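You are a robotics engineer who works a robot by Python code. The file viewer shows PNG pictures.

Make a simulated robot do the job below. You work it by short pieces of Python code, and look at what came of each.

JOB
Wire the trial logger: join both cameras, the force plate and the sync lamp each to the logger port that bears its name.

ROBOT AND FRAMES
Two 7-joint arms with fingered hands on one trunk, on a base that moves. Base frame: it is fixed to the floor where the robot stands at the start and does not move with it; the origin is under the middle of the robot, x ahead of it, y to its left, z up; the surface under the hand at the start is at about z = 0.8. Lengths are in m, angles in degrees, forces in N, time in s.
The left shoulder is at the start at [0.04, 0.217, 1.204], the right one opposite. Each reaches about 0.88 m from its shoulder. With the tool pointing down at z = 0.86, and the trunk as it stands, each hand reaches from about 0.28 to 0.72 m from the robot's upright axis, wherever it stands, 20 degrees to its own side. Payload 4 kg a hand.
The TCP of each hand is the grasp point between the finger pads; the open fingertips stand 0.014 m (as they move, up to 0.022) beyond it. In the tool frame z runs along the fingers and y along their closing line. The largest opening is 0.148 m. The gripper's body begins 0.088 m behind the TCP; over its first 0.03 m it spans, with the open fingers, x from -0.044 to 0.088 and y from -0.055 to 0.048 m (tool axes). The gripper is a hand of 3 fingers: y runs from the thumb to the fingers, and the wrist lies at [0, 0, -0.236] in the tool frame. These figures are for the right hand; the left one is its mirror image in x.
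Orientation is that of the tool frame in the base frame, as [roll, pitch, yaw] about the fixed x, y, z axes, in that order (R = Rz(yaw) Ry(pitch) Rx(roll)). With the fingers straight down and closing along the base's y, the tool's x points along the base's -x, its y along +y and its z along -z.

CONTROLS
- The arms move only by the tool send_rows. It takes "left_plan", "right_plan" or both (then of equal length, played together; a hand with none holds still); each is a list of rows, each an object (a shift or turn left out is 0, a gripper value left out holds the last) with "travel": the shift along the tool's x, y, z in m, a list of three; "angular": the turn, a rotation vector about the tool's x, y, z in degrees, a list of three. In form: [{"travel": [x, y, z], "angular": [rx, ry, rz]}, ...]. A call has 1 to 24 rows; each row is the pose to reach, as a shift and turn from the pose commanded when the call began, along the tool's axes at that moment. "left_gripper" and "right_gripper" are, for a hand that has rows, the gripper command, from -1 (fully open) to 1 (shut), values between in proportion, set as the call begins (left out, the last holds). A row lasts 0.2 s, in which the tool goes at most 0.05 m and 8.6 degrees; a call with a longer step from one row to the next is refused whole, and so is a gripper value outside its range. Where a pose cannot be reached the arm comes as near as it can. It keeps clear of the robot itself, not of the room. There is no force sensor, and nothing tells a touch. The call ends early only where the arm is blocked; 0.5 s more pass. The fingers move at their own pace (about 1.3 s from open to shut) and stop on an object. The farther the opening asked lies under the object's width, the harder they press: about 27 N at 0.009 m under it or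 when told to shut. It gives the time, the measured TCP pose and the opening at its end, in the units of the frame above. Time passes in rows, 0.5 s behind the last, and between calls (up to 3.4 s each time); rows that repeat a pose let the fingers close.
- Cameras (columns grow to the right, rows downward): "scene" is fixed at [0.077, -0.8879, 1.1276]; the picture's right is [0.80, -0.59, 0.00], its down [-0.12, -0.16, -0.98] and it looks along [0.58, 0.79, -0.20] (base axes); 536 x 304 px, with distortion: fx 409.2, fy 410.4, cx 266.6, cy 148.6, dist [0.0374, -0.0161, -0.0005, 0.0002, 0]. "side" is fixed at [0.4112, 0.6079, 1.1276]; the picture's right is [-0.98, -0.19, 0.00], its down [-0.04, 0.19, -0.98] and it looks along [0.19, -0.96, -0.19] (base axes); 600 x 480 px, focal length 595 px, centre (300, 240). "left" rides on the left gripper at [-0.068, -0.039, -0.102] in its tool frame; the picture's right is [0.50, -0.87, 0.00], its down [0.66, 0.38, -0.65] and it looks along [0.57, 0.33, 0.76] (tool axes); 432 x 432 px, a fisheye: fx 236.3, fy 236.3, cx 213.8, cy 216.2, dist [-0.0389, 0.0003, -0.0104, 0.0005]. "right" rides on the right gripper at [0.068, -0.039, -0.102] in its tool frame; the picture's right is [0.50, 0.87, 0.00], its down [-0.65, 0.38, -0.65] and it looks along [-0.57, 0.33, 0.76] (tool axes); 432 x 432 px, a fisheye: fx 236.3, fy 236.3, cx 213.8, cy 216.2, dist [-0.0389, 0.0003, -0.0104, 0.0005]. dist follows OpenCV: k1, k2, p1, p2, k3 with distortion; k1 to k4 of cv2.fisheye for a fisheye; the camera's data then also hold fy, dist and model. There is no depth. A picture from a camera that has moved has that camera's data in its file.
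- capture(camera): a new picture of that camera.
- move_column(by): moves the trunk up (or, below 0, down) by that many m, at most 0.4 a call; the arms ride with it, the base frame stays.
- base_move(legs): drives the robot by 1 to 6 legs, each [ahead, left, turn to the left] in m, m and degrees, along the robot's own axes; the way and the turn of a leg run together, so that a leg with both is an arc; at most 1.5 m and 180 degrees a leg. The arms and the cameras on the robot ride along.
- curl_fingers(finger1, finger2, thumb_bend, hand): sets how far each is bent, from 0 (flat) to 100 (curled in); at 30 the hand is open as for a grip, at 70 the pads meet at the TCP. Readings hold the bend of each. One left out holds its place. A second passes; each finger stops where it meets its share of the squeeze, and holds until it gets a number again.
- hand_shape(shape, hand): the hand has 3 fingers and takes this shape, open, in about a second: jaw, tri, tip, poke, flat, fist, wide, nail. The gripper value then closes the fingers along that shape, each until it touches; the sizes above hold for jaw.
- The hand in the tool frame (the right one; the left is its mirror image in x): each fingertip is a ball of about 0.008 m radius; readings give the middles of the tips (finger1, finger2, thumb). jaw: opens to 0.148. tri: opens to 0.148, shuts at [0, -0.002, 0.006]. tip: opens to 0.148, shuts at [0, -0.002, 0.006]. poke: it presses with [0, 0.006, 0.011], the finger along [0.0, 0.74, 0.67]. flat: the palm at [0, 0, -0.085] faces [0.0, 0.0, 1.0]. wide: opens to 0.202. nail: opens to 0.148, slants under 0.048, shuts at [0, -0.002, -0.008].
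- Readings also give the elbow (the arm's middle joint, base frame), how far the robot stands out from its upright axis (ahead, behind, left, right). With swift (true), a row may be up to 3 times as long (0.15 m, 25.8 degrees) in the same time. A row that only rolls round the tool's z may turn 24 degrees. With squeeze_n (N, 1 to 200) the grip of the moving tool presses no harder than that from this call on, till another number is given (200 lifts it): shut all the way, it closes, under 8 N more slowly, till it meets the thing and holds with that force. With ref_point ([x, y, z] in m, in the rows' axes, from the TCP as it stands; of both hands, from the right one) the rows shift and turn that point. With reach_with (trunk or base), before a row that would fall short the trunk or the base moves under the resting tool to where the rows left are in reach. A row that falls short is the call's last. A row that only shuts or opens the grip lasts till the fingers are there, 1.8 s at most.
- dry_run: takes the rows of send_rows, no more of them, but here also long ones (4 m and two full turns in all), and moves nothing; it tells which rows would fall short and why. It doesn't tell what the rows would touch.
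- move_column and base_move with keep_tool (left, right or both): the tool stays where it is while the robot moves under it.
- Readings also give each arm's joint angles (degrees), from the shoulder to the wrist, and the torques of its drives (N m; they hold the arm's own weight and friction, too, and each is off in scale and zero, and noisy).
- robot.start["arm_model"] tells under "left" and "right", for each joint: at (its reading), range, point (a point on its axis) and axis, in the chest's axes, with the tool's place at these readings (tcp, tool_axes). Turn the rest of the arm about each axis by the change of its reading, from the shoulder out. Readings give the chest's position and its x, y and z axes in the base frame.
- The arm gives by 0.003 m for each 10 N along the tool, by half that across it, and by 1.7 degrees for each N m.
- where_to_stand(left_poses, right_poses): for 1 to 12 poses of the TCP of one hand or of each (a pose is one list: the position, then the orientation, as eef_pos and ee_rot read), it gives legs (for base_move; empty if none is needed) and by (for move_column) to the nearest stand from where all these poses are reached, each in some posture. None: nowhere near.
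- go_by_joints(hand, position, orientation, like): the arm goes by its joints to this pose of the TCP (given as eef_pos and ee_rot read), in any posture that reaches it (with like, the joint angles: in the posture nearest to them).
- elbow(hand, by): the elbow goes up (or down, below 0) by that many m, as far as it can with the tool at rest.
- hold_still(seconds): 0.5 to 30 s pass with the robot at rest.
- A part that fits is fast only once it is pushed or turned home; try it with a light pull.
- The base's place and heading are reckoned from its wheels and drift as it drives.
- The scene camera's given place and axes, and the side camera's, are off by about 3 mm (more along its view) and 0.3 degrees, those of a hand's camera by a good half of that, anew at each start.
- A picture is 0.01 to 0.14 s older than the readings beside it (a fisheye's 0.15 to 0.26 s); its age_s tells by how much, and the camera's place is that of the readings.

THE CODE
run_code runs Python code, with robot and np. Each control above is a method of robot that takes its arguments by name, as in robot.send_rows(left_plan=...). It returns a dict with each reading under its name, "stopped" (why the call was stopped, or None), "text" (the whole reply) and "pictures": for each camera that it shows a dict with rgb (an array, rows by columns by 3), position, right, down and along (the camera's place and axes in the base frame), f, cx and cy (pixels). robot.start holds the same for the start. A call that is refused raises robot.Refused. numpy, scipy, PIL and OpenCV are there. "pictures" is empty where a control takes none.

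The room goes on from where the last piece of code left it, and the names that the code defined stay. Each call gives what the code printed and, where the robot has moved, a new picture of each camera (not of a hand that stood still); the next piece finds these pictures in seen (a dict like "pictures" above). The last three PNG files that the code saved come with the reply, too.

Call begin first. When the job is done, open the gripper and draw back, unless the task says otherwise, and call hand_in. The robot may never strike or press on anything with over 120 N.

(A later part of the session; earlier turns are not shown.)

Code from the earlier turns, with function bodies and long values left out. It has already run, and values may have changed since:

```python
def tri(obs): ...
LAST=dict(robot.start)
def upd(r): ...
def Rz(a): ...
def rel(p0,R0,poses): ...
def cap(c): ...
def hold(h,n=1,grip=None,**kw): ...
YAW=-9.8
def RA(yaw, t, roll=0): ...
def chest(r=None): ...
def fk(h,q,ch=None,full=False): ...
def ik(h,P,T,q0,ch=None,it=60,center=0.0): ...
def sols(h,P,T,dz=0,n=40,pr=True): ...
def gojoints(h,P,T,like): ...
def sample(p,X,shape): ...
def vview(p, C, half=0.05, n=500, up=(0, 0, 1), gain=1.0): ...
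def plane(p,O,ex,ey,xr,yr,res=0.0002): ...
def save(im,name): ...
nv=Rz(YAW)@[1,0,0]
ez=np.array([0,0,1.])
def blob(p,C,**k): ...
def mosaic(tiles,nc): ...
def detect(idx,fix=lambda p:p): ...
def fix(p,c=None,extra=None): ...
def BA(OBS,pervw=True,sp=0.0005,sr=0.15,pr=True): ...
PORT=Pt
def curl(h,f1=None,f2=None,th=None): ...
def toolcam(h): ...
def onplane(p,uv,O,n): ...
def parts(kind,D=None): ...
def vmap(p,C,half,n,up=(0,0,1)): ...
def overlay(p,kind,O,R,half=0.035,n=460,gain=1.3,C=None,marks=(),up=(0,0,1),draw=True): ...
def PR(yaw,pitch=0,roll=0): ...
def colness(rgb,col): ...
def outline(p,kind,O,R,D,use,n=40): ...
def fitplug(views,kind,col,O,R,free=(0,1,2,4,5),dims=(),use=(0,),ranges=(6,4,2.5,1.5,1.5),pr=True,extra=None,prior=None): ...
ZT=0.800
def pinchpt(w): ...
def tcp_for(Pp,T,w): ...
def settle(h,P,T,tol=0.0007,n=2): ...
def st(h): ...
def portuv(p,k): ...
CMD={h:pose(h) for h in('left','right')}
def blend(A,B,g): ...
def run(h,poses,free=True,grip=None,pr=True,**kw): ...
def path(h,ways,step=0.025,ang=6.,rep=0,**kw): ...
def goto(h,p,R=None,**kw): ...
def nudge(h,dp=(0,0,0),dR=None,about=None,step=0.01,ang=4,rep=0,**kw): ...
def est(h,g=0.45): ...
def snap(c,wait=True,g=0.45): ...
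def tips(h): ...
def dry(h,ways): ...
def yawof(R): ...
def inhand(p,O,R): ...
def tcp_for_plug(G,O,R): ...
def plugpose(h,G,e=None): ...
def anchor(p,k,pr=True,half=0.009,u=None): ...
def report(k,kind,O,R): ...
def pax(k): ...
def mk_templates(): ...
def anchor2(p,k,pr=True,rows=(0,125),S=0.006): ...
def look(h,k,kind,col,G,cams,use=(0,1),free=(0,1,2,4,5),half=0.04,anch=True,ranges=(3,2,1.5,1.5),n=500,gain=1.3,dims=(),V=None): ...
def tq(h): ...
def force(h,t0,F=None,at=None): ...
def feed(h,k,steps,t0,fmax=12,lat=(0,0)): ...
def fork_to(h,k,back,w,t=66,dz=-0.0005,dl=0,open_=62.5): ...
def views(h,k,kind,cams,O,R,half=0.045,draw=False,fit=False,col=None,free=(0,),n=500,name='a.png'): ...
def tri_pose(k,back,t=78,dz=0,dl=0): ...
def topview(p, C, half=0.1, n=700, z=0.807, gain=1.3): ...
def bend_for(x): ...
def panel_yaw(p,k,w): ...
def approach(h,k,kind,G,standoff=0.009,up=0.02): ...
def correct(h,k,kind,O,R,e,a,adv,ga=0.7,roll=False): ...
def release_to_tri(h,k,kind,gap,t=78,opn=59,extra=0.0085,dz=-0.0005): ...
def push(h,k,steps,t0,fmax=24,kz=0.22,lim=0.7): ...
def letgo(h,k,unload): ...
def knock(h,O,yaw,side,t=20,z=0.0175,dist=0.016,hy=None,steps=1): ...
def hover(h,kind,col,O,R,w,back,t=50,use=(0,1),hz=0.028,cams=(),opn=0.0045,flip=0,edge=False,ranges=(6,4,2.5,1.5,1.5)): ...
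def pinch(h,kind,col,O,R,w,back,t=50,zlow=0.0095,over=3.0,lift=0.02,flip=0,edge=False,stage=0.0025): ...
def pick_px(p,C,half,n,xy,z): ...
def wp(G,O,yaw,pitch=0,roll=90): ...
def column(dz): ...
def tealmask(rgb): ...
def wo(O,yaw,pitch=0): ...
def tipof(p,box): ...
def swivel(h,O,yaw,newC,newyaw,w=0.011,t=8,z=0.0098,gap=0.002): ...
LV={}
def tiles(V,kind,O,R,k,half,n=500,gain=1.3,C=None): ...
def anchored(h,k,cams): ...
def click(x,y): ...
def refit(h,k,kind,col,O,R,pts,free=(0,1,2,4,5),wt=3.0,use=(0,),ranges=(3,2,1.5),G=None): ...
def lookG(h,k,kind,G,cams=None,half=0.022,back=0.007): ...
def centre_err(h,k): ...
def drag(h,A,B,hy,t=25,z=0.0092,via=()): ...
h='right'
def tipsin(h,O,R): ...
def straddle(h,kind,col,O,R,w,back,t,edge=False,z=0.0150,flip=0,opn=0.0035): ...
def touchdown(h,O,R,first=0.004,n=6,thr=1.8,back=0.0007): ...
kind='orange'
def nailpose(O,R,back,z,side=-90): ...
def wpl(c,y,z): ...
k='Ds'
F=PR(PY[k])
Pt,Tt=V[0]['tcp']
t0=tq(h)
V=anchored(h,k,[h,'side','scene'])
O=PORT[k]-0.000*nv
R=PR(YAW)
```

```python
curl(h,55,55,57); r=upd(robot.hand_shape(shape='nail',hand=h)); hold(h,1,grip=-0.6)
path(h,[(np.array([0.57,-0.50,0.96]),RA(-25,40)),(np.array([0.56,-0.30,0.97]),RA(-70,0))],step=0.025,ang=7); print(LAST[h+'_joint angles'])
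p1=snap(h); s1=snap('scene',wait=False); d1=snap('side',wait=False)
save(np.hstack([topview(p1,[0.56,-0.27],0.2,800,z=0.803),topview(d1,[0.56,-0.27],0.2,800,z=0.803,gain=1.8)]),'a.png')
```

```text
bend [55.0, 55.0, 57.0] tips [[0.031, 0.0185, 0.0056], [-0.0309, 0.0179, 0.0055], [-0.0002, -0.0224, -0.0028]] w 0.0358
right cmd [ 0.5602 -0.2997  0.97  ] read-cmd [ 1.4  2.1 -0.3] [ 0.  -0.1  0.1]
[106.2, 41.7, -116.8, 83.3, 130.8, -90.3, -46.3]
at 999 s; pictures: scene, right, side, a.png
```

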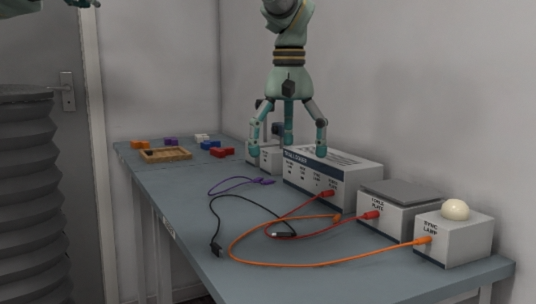

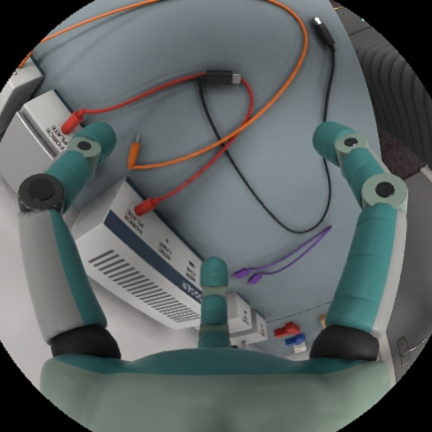

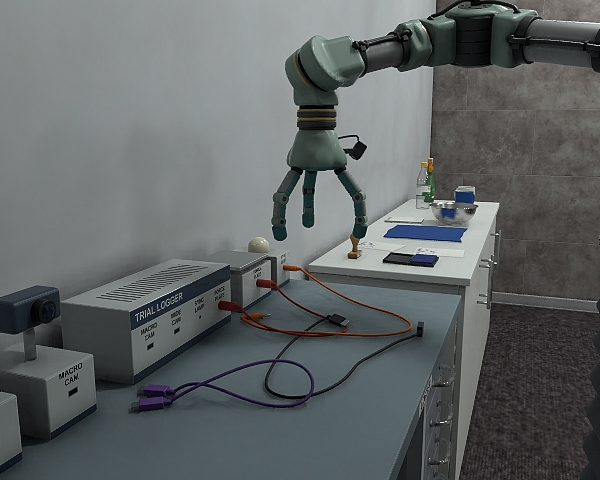

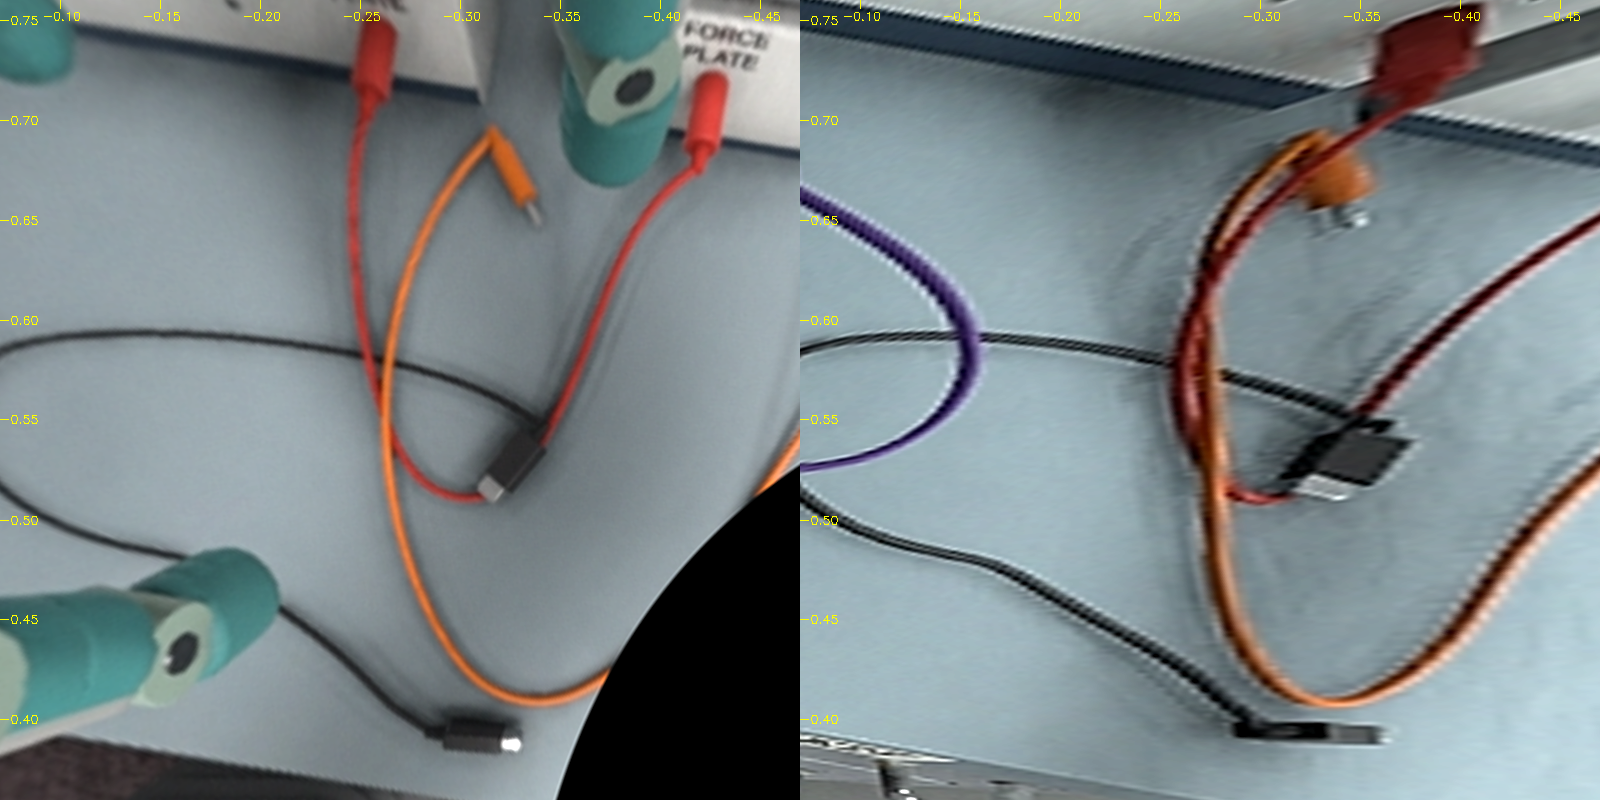

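```python
hold(h,2,grip=0.7)
Oc=np.array([0.472,-0.2745,ZT+0.00175]); Rc=PR(17)
P,T=nailpose(Oc,Rc,0,0.025); path(h,[(P+ez*0.05,T),(P,T)],step=0.02,ang=6)
pa=snap(h); save(topview(pa,Oc,0.06,600,z=0.8018),'a.png'); print(np.round((tips(h)-Oc)@Rc*1000,1))
```

```text
right cmd [ 0.4709 -0.2708  0.8248] read-cmd [ 0.2 -0.7 -1.4] [ 0.  -0.1 -0.1]
[[-15.8  12.5  30.4]
 [ 16.1  13.8  30.7]
 [  0.2 -15.8  30.1]]
at 1005 s; pictures: scene, right, side, a.png
```

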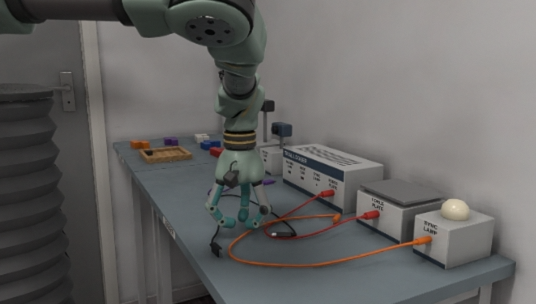

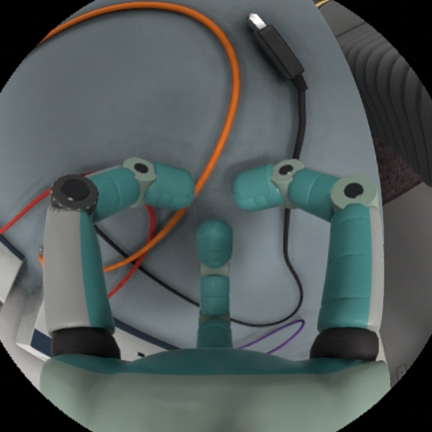

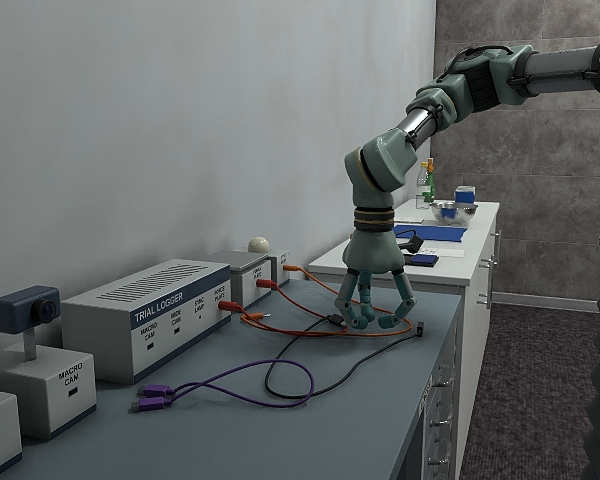

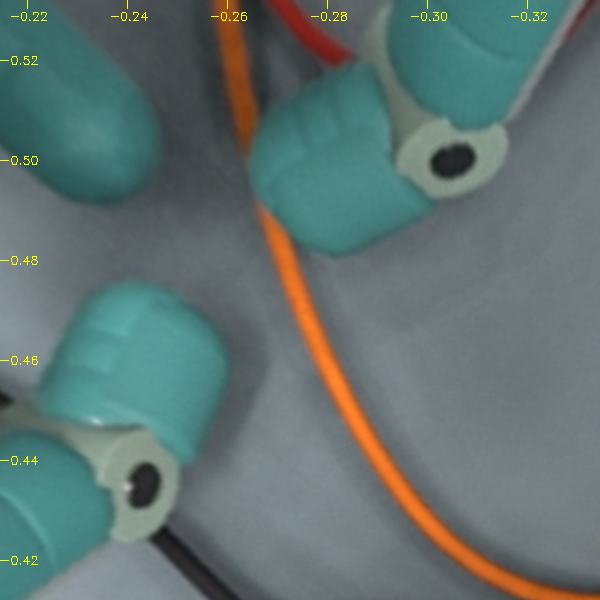

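```python
def naildown(h,P,T,thr=2.0,n=7):
    goto(h,np.r_[P[:2],ZT+0.003],T,step=0.005,pr=False); t0=tq(h)
    for i in range(n):
        nudge(h,-ez*(0.002 if i<1 else 0.001),free=False,pr=False); f=force(h,t0)
        if f[2]>thr or CMD[h][0][2]<ZT-0.0025: break
    print('down to',round(CMD[h][0][2],4),np.round(f,1),np.round(tips(h)[:,2],4))
naildown(h,P,T)
hold(h,3,grip=1.0,squeeze_n=8); print(LAST[h+'_grip_width'])
nudge(h,ez*0.024,step=0.008,free=False); print(LAST[h+'_grip_width']); pa=snap(h); sa=snap('scene',wait=False)
save(np.hstack([overlay(q,kind,O,R,0.07,600,C=CMD[h][0],draw=False) for q in(pa,sa)]),'a.png')
```

```text
down to 0.7989 [ 0.6 -0.6  2.1] [0.8068 0.807  0.808 ]
0.0
right cmd [ 0.4709 -0.2708  0.8229] read-cmd [-1.1 -1.6  0.4] [ 0.1 -0.2  0. ]
0.0
at 1012 s; pictures: scene, right, side, a.png
```

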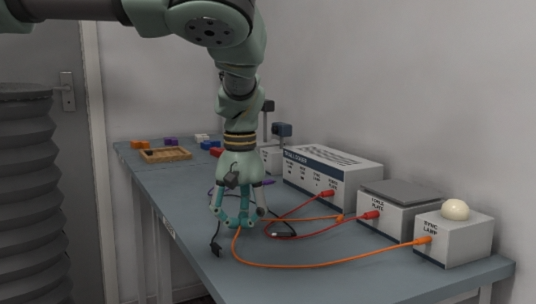

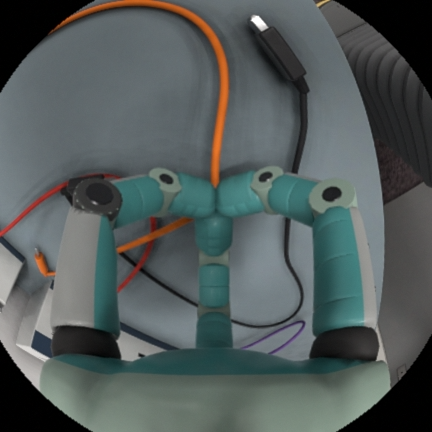

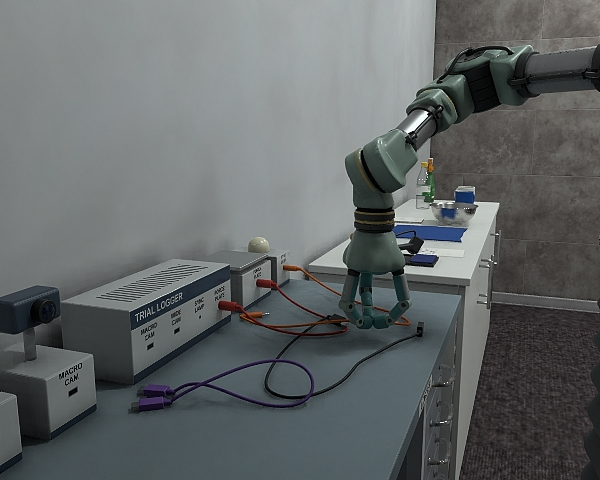

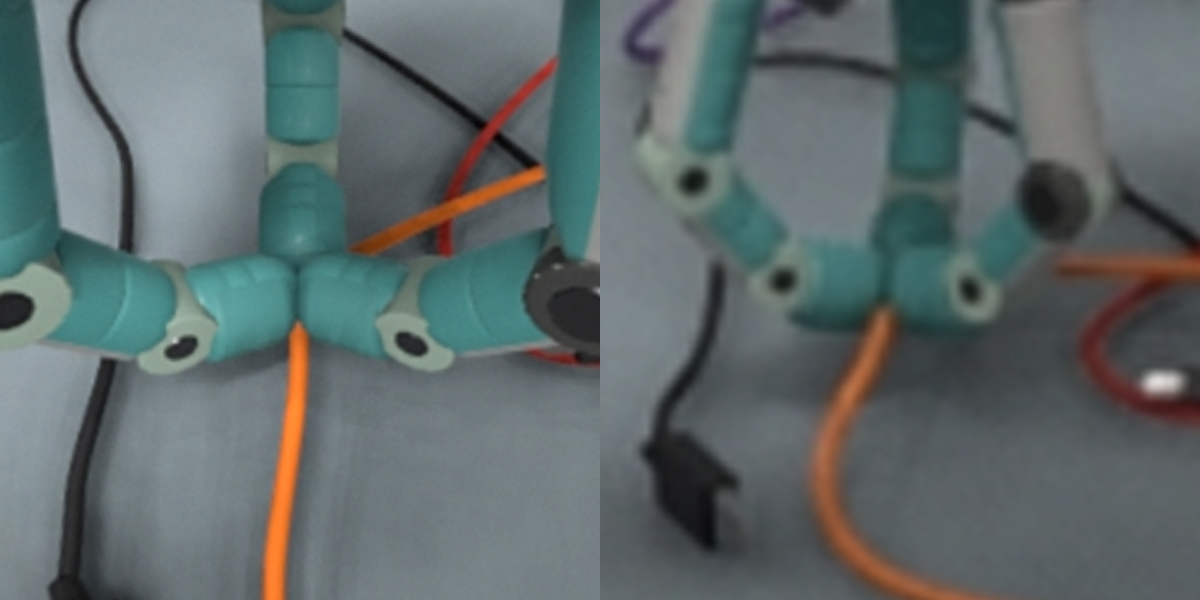

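```python
path(h,[(np.array([0.455,-0.28,0.89]),CMD[h][1]),(np.array([0.40,-0.29,0.945]),CMD[h][1])],step=0.01)
pa=snap(h); sa=snap('scene',wait=False); da=snap('side',wait=False)
save(np.hstack([topview(pa,[0.6,-0.3],0.12,600,z=0.805),topview(sa,[0.6,-0.3],0.12,600,z=0.805)]),'a.png')
```

```text
right cmd [ 0.4    -0.2902  0.9453] read-cmd [ 0.2 -1.1  1.9] [ 0.1 -0.2 -0.1]
at 1016 s; pictures: scene, right, side, a.png
```

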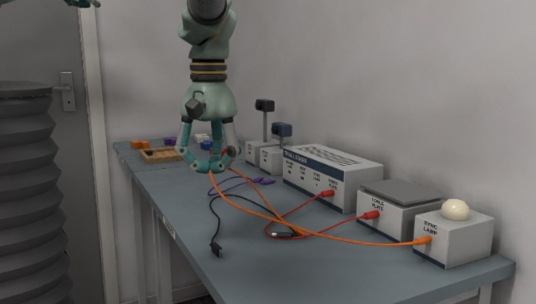

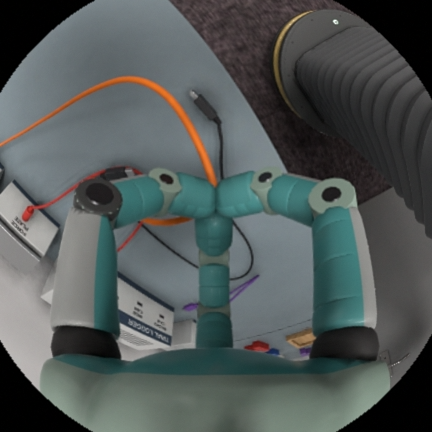

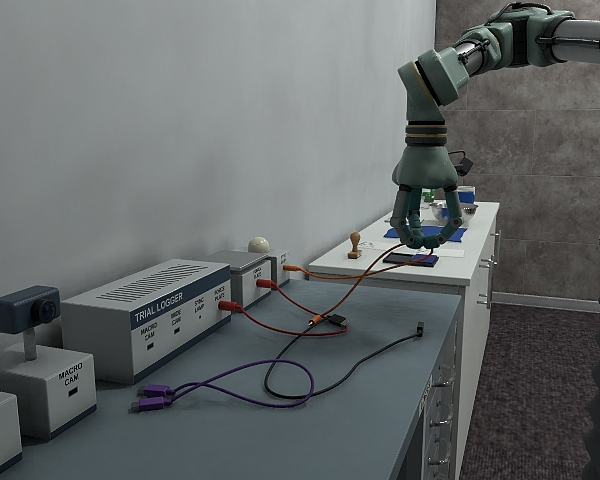

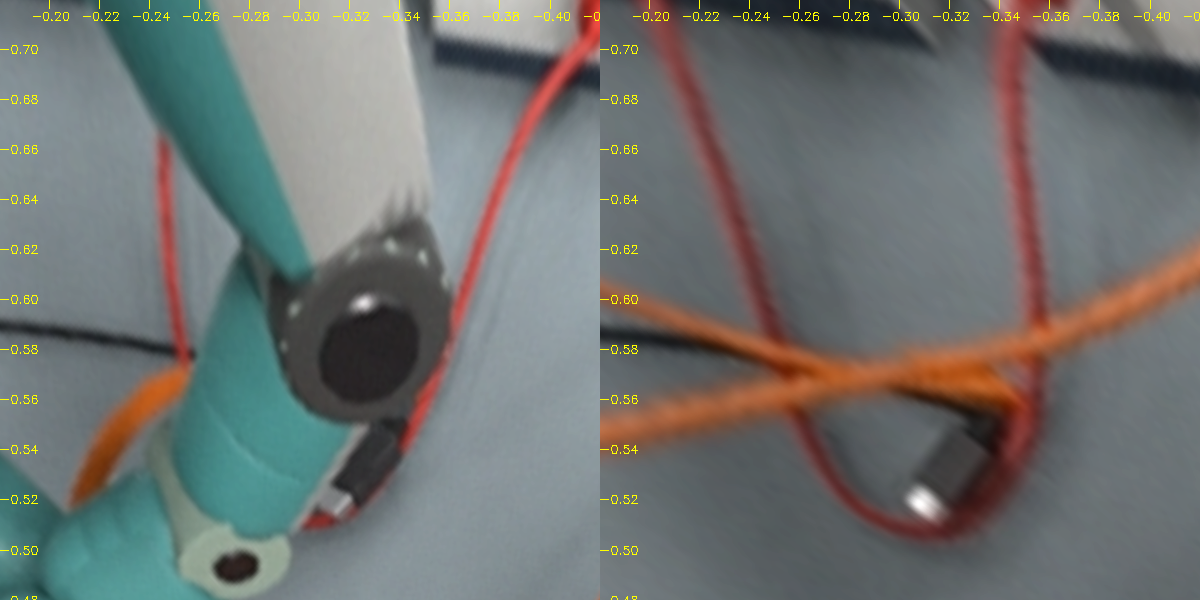

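```python
C=np.array([0.565,-0.32,0.82])
save(np.hstack([overlay(q,kind,O,R,0.07,700,C=C,draw=False,gain=1.6) for q in(sa,da)]),'a.png'); LV.update(V=[sa,da],C=C,half=0.07,n=700)
```

```text
at 1016 s; pictures: a.png
```

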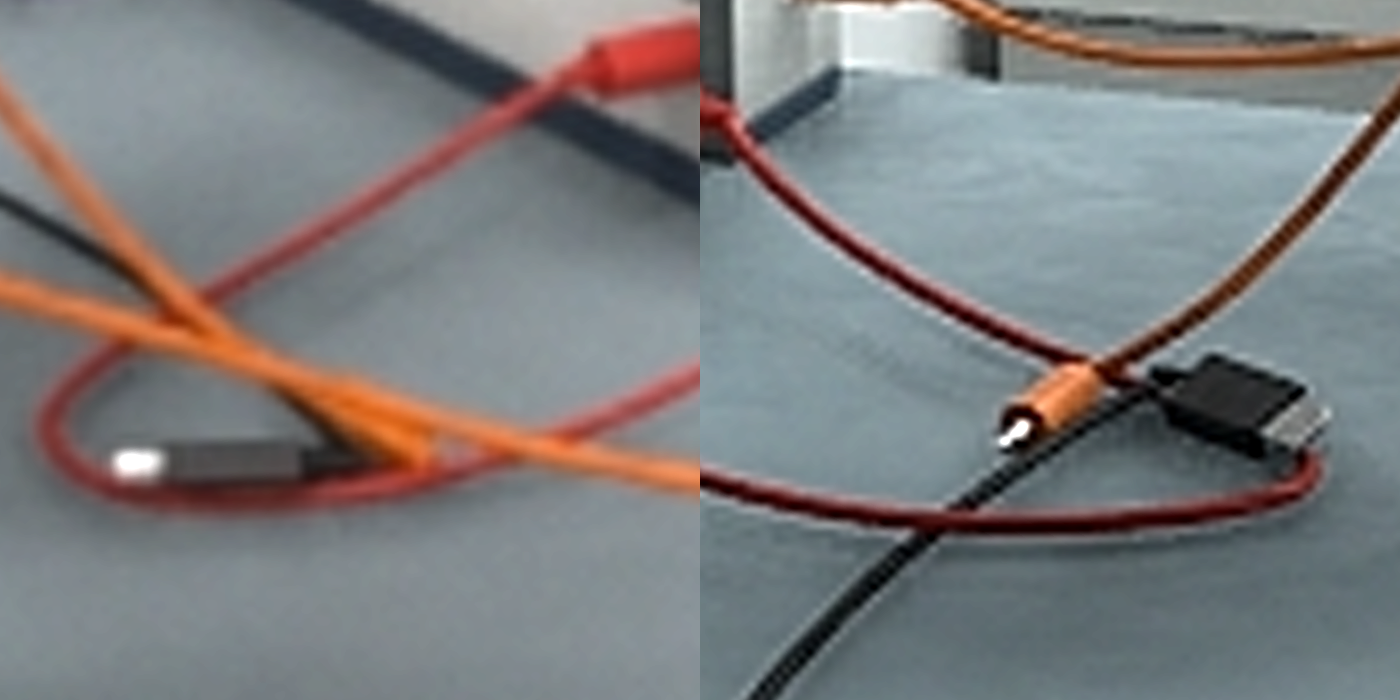

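```python
T=CMD[h][1]
path(h,[(np.array([0.49,-0.30,1.02]),T),(np.array([0.545,-0.30,1.075]),T),(np.array([0.555,-0.255,1.085]),T)],step=0.012)
upd(robot.hold_still(seconds=1.0)); sa=snap('scene'); da=snap('side',wait=False); print(LAST[h+'_joint angles'])
C=np.array([0.57,-0.26,0.87])
save(np.hstack([overlay(q,kind,O,R,0.12,700,C=C,draw=False,gain=1.6) for q in(sa,da)]),'a.png'); LV.update(V=[sa,da],C=C,half=0.12,n=700)
```

```text
right cmd [ 0.555  -0.255   1.0847] read-cmd [ 0.1 -0.1 -1.8] [ 0.  -0.1 -0.1]
[119.3, 36.1, -118.4, 82.8, 145.3, -100.3, -36.6]
at 1023 s; pictures: scene, right, side, a.png
```

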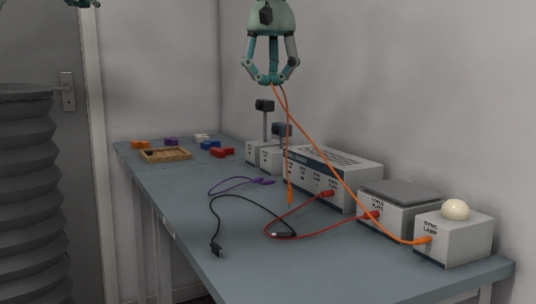

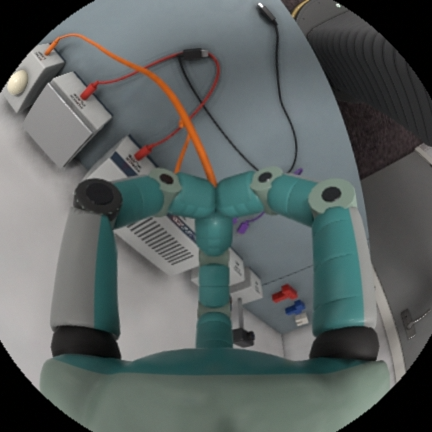

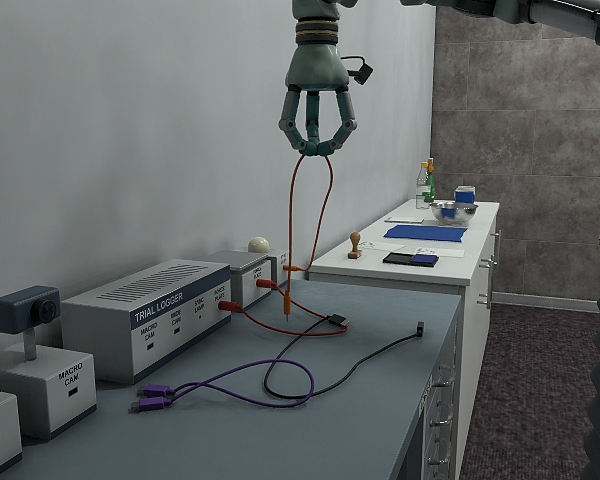

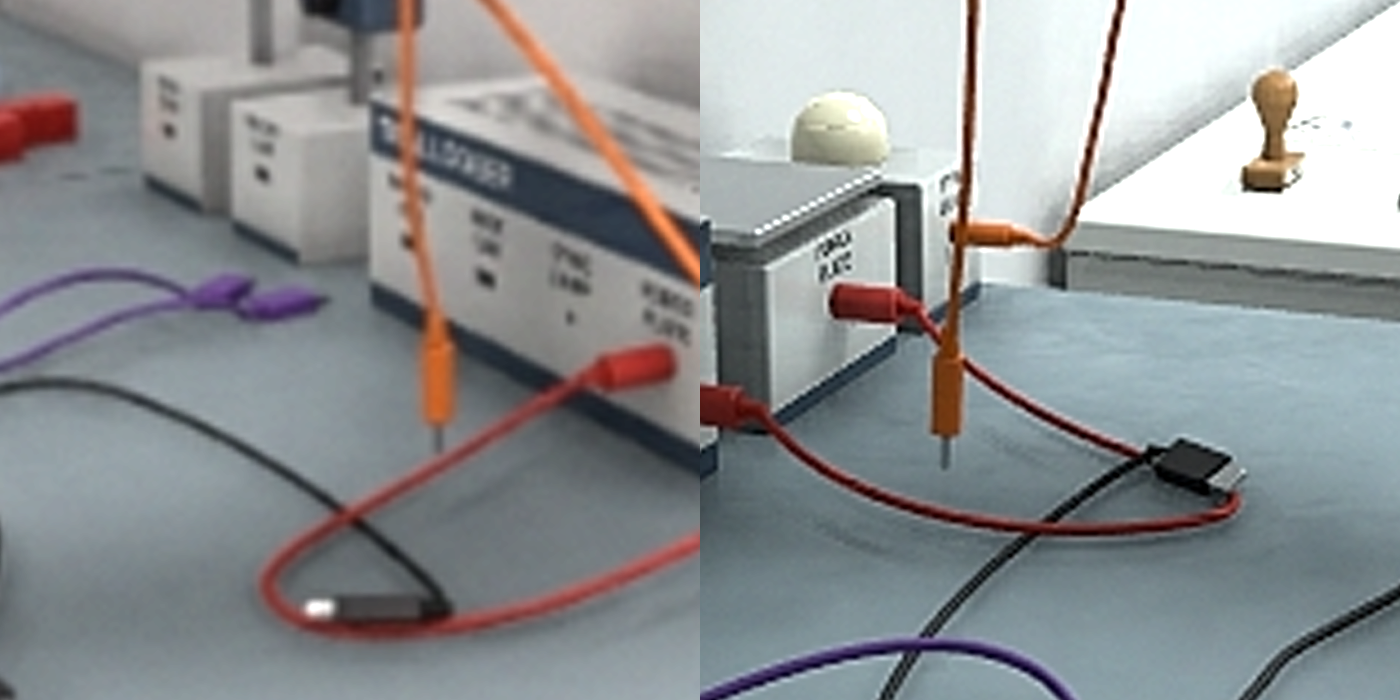

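```python
def tri_click(*pts):
    ob=[click(*p) for p in pts]; return tri([(LV['V'][i],u) for i,u in ob])
X,res=tri_click((438,452),(945,468)); print(X,res); off=X-CMD[h][0]; print(off)
Pg=np.array([0.662,-0.205,0.803])-off; print(Pg,np.linalg.norm(Pg-np.array([0.63,-0.531,0.84])))
path(h,[(np.r_[Pg[:2],1.075],T)],step=0.008); upd(robot.hold_still(seconds=1.5))
path(h,[(Pg,T)],step=0.006); sa=snap('scene'); da=snap('side',wait=False)
path(h,[(Pg+[-0.035,0,-0.02],T),(Pg+[-0.08,-0.002,-0.05],T)],step=0.006); sb=snap('scene'); db=snap('side',wait=False)
C=np.array([0.63,-0.21,0.85])
save(mosaic([overlay(q,kind,O,R,0.1,500,C=C,draw=False,gain=1.6) for q in(sa,da,sb,db)],2),'a.png')
```

```text
[ 0.6079 -0.2624  0.8242] [-0.1  0.2 -0.1 -0.2]
[ 0.0529 -0.0074 -0.2605]
[ 0.6091 -0.1976  1.0635] 0.4019589010489085
right cmd [ 0.6093 -0.1983  1.0745] read-cmd [ 1.5 -5.  -3.2] [-0.1  0.  -0.1]
right cmd [ 0.609  -0.1978  1.0633] read-cmd [-0.5 -1.3 -1.7] [ 0.  -0.1 -0.1]
right cmd [ 0.5289 -0.1994  1.0139] read-cmd [-1.4  1.5  2.7] [ 0.1 -0.  -0.1]
at 1037 s; pictures: scene, right, side, a.png
```

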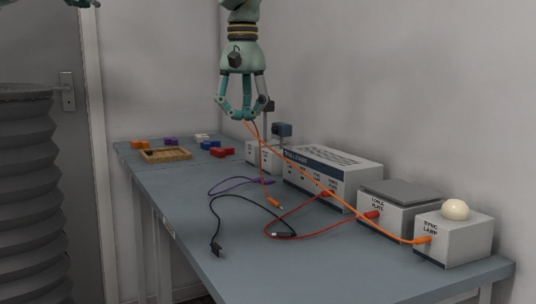

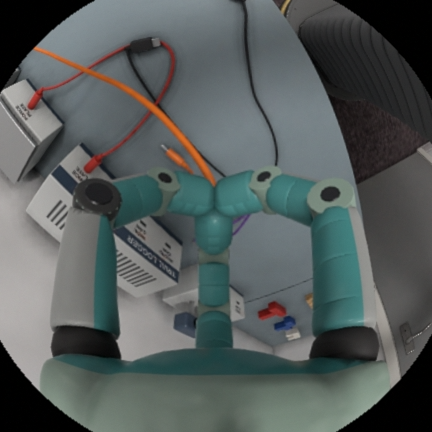

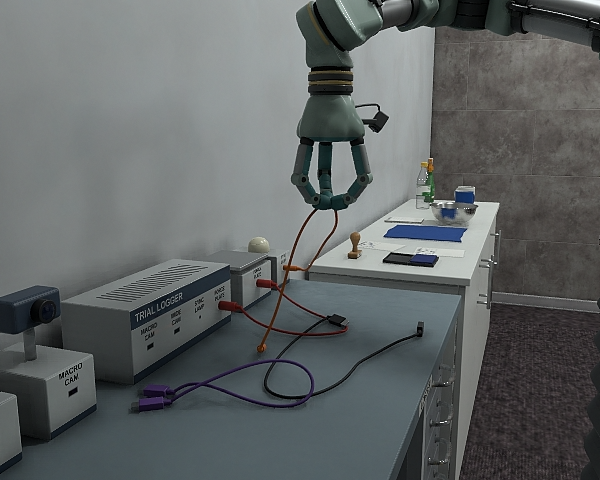

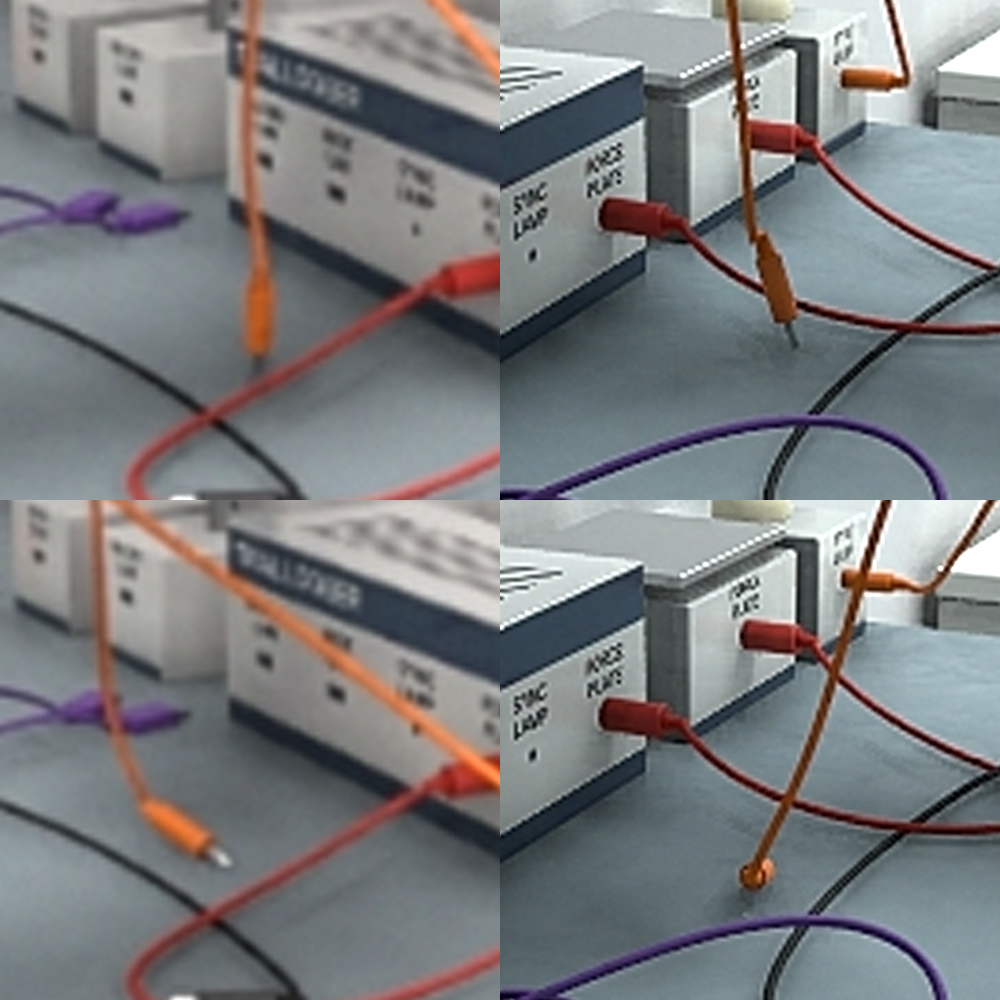

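```python
path(h,[(np.array([0.47,-0.20,0.955]),T),(np.array([0.43,-0.21,0.88]),T),(np.array([0.425,-0.215,0.83]),T),(np.array([0.44,-0.22,0.812]),T)],step=0.008)
hold(h,4,grip=0.6); upd(robot.hold_still(seconds=0.5)); nudge(h,ez*0.06,step=0.01)
hold(h,1,grip=-0.4,squeeze_n=200); goto(h,[0.56,-0.20,0.94],step=0.02)
p1=snap(h); d1=snap('side',wait=False)
save(np.hstack([topview(p1,[0.56,-0.22],0.2,800,z=0.803),topview(d1,[0.56,-0.22],0.2,800,z=0.803,gain=1.8)]),'a.png')
```

```text
right cmd [ 0.44   -0.2199  0.8117] read-cmd [ 0.2  0.5 -1.8] [ 0.  -0.1  0. ]
right cmd [ 0.44   -0.2199  0.8718] read-cmd [-0.3  0.3  0.8] [ 0.  -0.1 -0.1]
right cmd [ 0.5603 -0.1996  0.9401] read-cmd [1.7 2.5 0.8] [ 0. -0.  0.]
at 1052 s; pictures: scene, right, side, a.png
```

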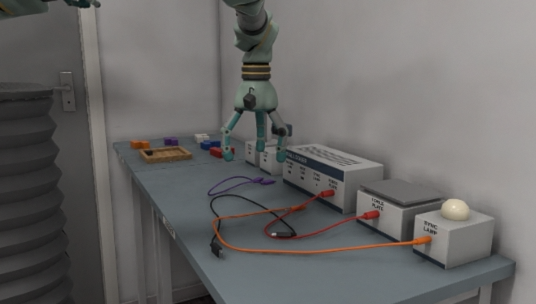

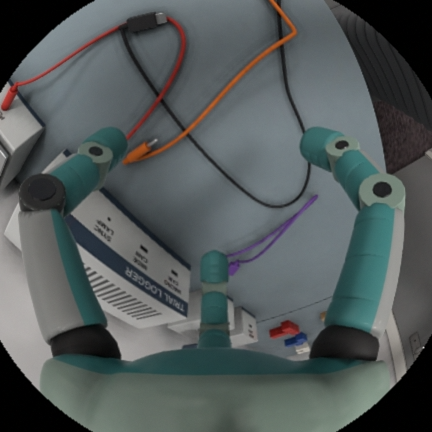

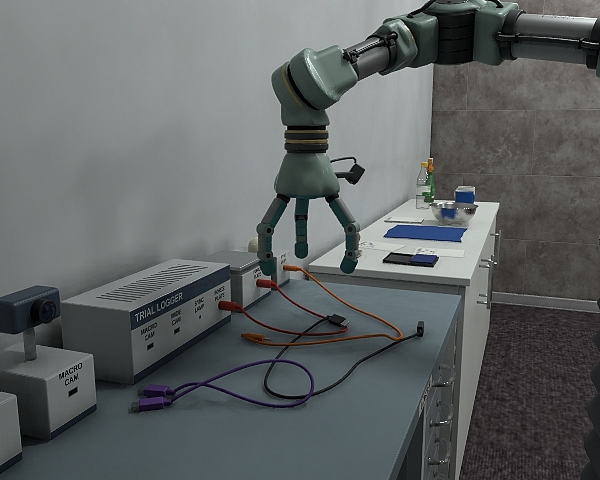

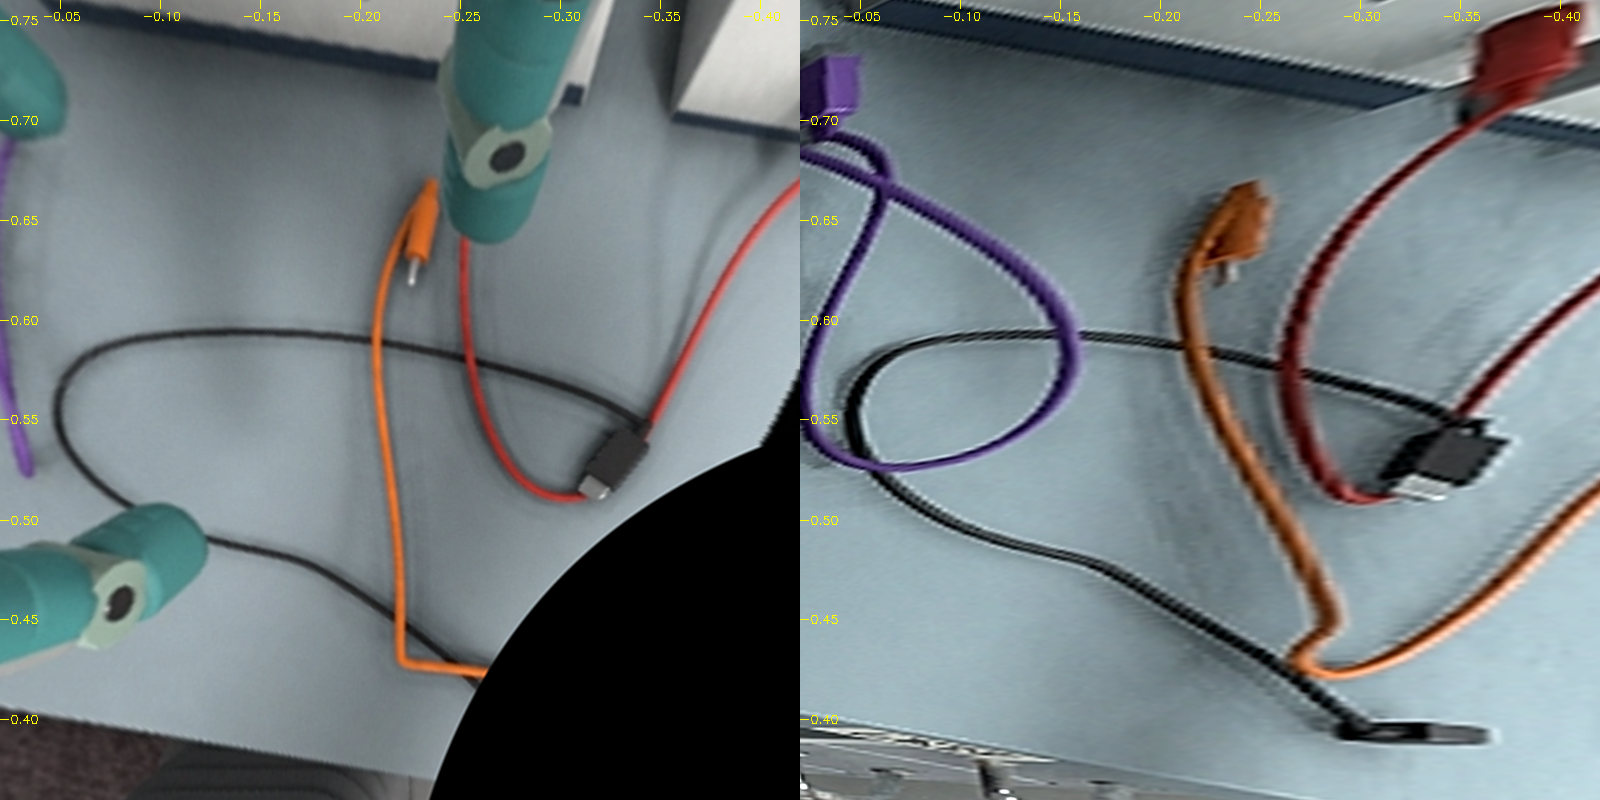

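```python
r=upd(robot.hand_shape(shape='tip',hand=h)); hold(h,1,grip=0.5); curl(h,69,69,57); curl(h,69,69,100); curl(h,69,69,100)
p1,p2,p3=drag(h,(0.548,-0.235),(0.538,-0.148),-80,t=12,z=0.0125)
goto(h,[0.60,-0.13,0.90],RA(-75,25),step=0.02); curl(h,55,55,100)
p4=snap(h)
save(np.hstack([topview(p4,[0.62,-0.15],0.12,600,z=0.803),topview(snap('side',wait=False),[0.62,-0.15],0.12,600,z=0.803,gain=1.8)]),'a.png')
```

```text
bend [68.0, 68.0, 56.0] tips [[0.0094, 0.0062, 0.0061], [-0.0087, 0.0066, 0.0059], [-0.0004, -0.0338, 0.0062]] w 0.0255
bend [68.0, 68.0, 100.0] tips [[0.0094, 0.0062, 0.0061], [-0.0087, 0.0066, 0.0059], [-0.0003, 0.0282, -0.0354]] w 0.0332
bend [68.0, 68.0, 100.0] tips [[0.0094, 0.0062, 0.0061], [-0.0087, 0.0066, 0.0059], [0.0002, 0.0286, -0.0382]] w 0.036
right cmd [ 0.5488 -0.2389  0.8319] read-cmd [ 0.2  1.8 -1.1] [0.1 0.2 0.3]
right cmd [ 0.5487 -0.2392  0.8195] read-cmd [-0.4  0.9 -0.2] [0.  0.3 0.3]
right cmd [ 0.5387 -0.1522  0.8195] read-cmd [-1.8 -0.9  1.1] [-0.1  0.3  0.3]
right cmd [ 0.5383 -0.1523  0.8671] read-cmd [-2.6 -0.3  0.5] [0.  0.3 0.3]
right cmd [ 0.5997 -0.1297  0.9002] read-cmd [-1.8  2.   1.4] [-0.1  0.2 -0.2]
bend [55.0, 55.0, 100.0] tips [[0.0316, 0.0181, 0.0069], [-0.031, 0.0179, 0.0068], [0.0001, 0.0275, -0.0388]] w 0.0402
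at 1073 s; pictures: scene, right, side, a.png
```

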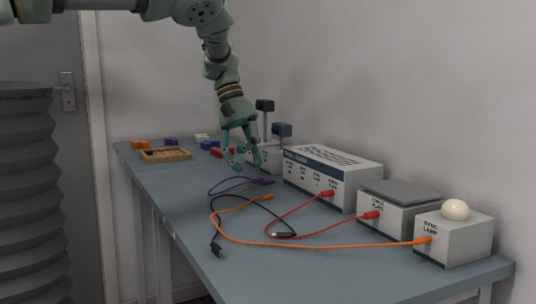

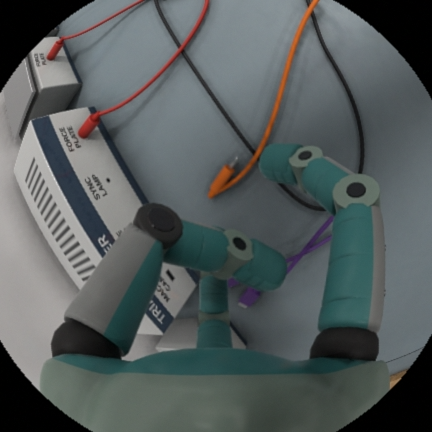

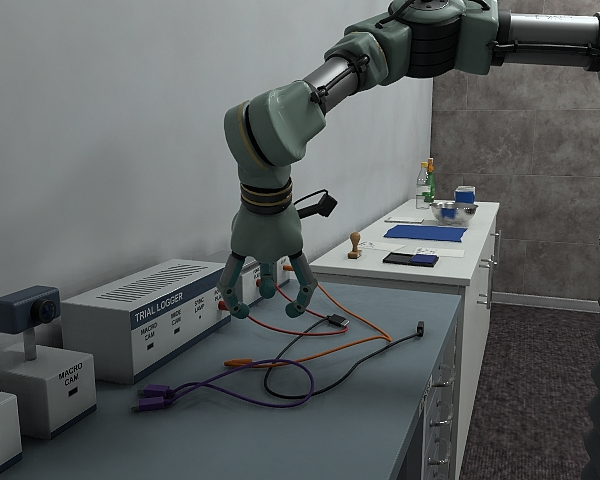

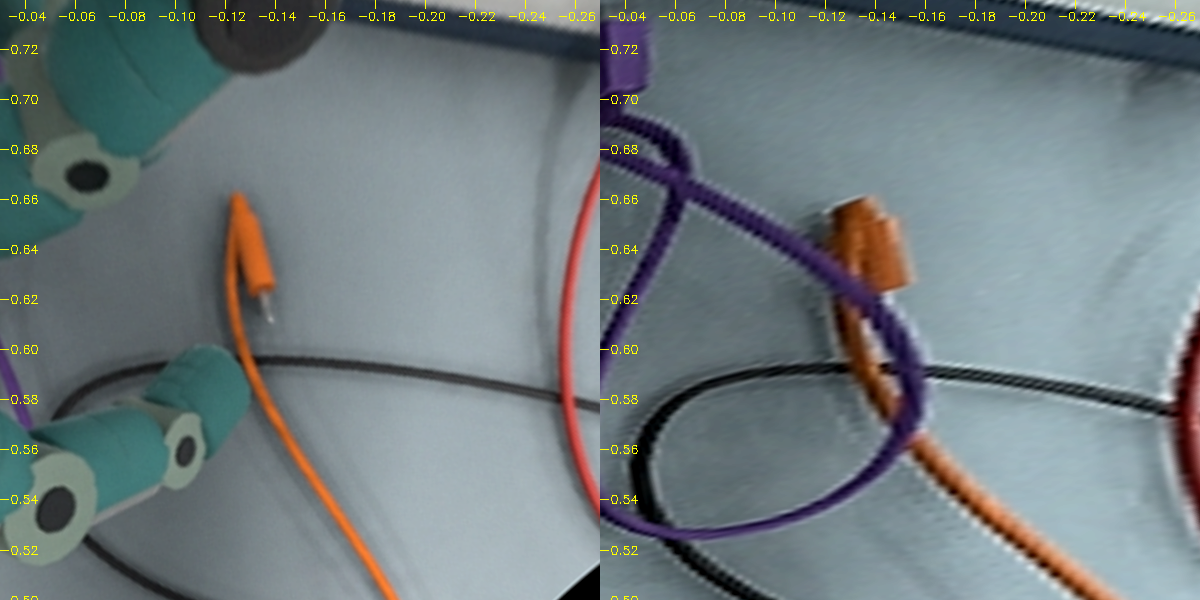

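```python
O,R,_=fitplug([p4],'orange','orange',np.array([0.624,-0.135,0.8053]),PR(-165),free=(0,1,5),use=(0,),ranges=(3,2,1.5))
yw=yawof(R); yw=yw-360 if yw>0 else yw
curl(h,62,62,100)
goto(h,[0.635,-0.13,0.875],RA(yw,14),step=0.02,ang=7); print(LAST[h+'_joint angles'])
pb=swivel(h,O,yw,(0.655,-0.155),-25,w=0.0074,t=14,z=0.0125,gap=0.0013)
```

```text
O [ 0.6242 -0.1345  0.8053] ypr [-164.8    0.     0. ] {} n [43] med 0.18 sd [0.45 0.24 0.9 ]
bend [62.0, 62.0, 100.0] tips [[0.0199, 0.0106, 0.0071], [-0.0198, 0.0129, 0.0059], [-0.0004, 0.0287, -0.0379]] w 0.0366
SHORT! [-0.0115  0.0006  0.0085] [-3.5989  2.1016 30.7873] ['right hand out of reach, approached as far as the arm can: row 9 (row 9: the arm is stretched; short by 0.004 m and 3.0 degrees)']
Traceback (most recent call last):
  File "code148", line 5, in <module>
    goto(h,[0.635,-0.13,0.875],RA(yw,14),step=0.02,ang=7); print(LAST[h+'_joint angles'])
    ~~~~^^^^^^^^^^^^^^^^^^^^^^^^^^^^^^^^^^^^^^^^^^^^^^^^^
  File "code23", line 20, in goto
    def goto(h,p,R=None,**kw): return path(h,[(np.array(p,float),CMD[h][1] if R is None else R)],**kw)
                                      ~~~~^^^^^^^^^^^^^^^^^^^^^^^^^^^^^^^^^^^^^^^^^^^^^^^^^^^^^^^^^^^^
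  File "code23", line 19, in path
    ps=rows_for(*CMD[h],ways,step,ang); return run(h,ps+ps[-1:]*rep,**kw)
                                               ~~~^^^^^^^^^^^^^^^^^^^^^^^
  File "code23", line 13, in run
    print('SHORT!',e,ea,[l for l in r['text'].split('\n') if 'short' in l or 'block' in l]); CMD[h]=pose(h); NUP[h]=1; raise RuntimeError('short')
                                                                                                                       ^^^^^^^^^^^^^^^^^^^^^^^^^^^
RuntimeError: short
at 1076 s; pictures: scene, right, side
```

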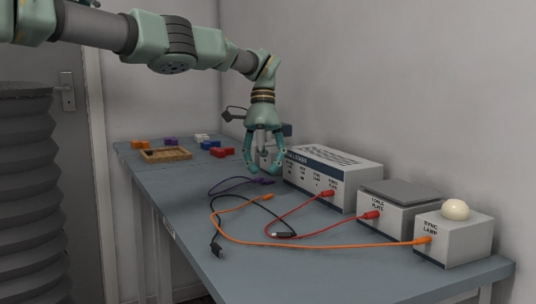

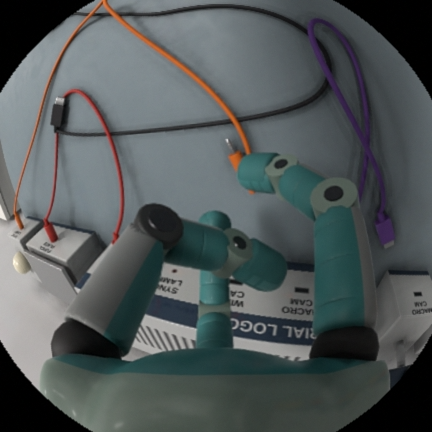

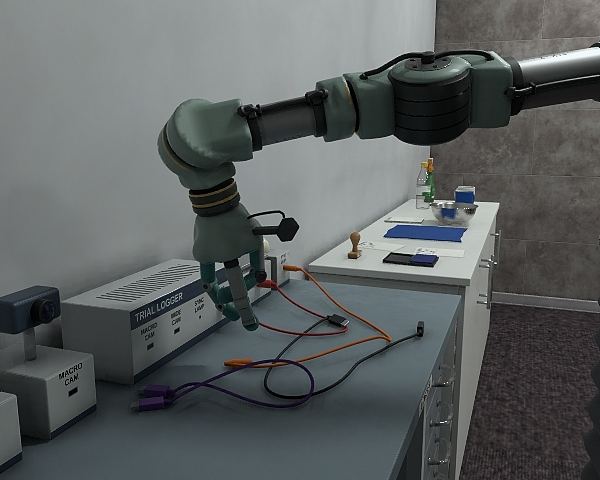

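```python
def swivel2(h,O,yaw,newC,newyaw,t0_=0,t1=20,w=0.0074,z=0.0125,gap=0.0013,back=0.014,flip=0):
    hd=Rz(yaw)@[1,0,0]; C=O-back*hd; C[2]=ZT+0.028; ww=w+2*gap
    T=RA(yaw+flip,t0_); path(h,[(tcp_for(C+ez*0.03,T,ww),T),(tcp_for(C,T,ww),T)],step=0.012); p0=snap(h); m0=tips(h)
    C[2]=ZT+z; goto(h,tcp_for(C,T,ww),T,step=0.004,free=False); b=bend_for(ww/2+0.008); curl(h,b,b)
    lag=np.degrees(np.arccos((w/2+0.0075)/(ww/2+0.008)))*np.sign(newyaw-yaw); n=int(abs(newyaw+lag-yaw)/5)+1
    N=np.array([newC[0],newC[1],ZT+z]); ps=[]
    for i in range(1,n+1):
        s=i/n; T=RA(yaw+flip+(newyaw+lag-yaw)*s,t0_+(t1-t0_)*s**3); ps.append((tcp_for(C+(N-C)*s,T,ww),T))
    run(h,ps,free=False); pa=snap(h); print(LAST[h+'_joint angles'])
    T=RA(newyaw+flip+lag*0.3,t1); goto(h,tcp_for(N,T,ww),T,free=False); curl(h,62,62); nudge(h,ez*0.02,step=0.006); pb=snap(h)
    save(np.hstack([topview(q,N,0.07,500,z=0.805) for q in(p0,pa,pb)]),'a.png'); return pb
goto(h,[0.62,-0.135,0.885],RA(-135,0),step=0.02,ang=7)
pb=swivel2(h,O,yw,(0.652,-0.158),-25)
```

```text
right cmd [ 0.6197 -0.135   0.8847] read-cmd [-0.6  0.  -0.5] [-0.1 -0.1  0.3]
right cmd [ 0.6293 -0.1332  0.8344] read-cmd [-1.9 -0.7  1.1] [-0.1  0.2  0.1]
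right cmd [ 0.6299 -0.133   0.8185] read-cmd [-2.4  0.1 -0.4] [-0.1  0.1  0.1]
bend [66.0, 66.0, 100.0] tips [[0.013, 0.0088, 0.0066], [-0.0145, 0.0087, 0.0066], [-0.0004, 0.0294, -0.0388]] w 0.036
right cmd [ 0.6575 -0.1575  0.8209] read-cmd [-2.5 -1.1 -0.6] [ 0.1  0.1 -0.2]
[78.2, 25.7, -98.6, 72.9, 87.2, -70.1, -110.7]
right cmd [ 0.6573 -0.1595  0.8209] read-cmd [-1.4  0.1 -0.5] [0.2 0.2 0. ]
bend [62.0, 62.0, 100.0] tips [[0.019, 0.0102, 0.0062], [-0.0212, 0.0113, 0.0061], [0.0004, 0.0294, -0.0375]] w 0.0366
right cmd [ 0.6568 -0.1593  0.8407] read-cmd [-2.1  0.9 -0.7] [0.2 0.1 0. ]
at 1095 s; pictures: scene, right, side, a.png
```

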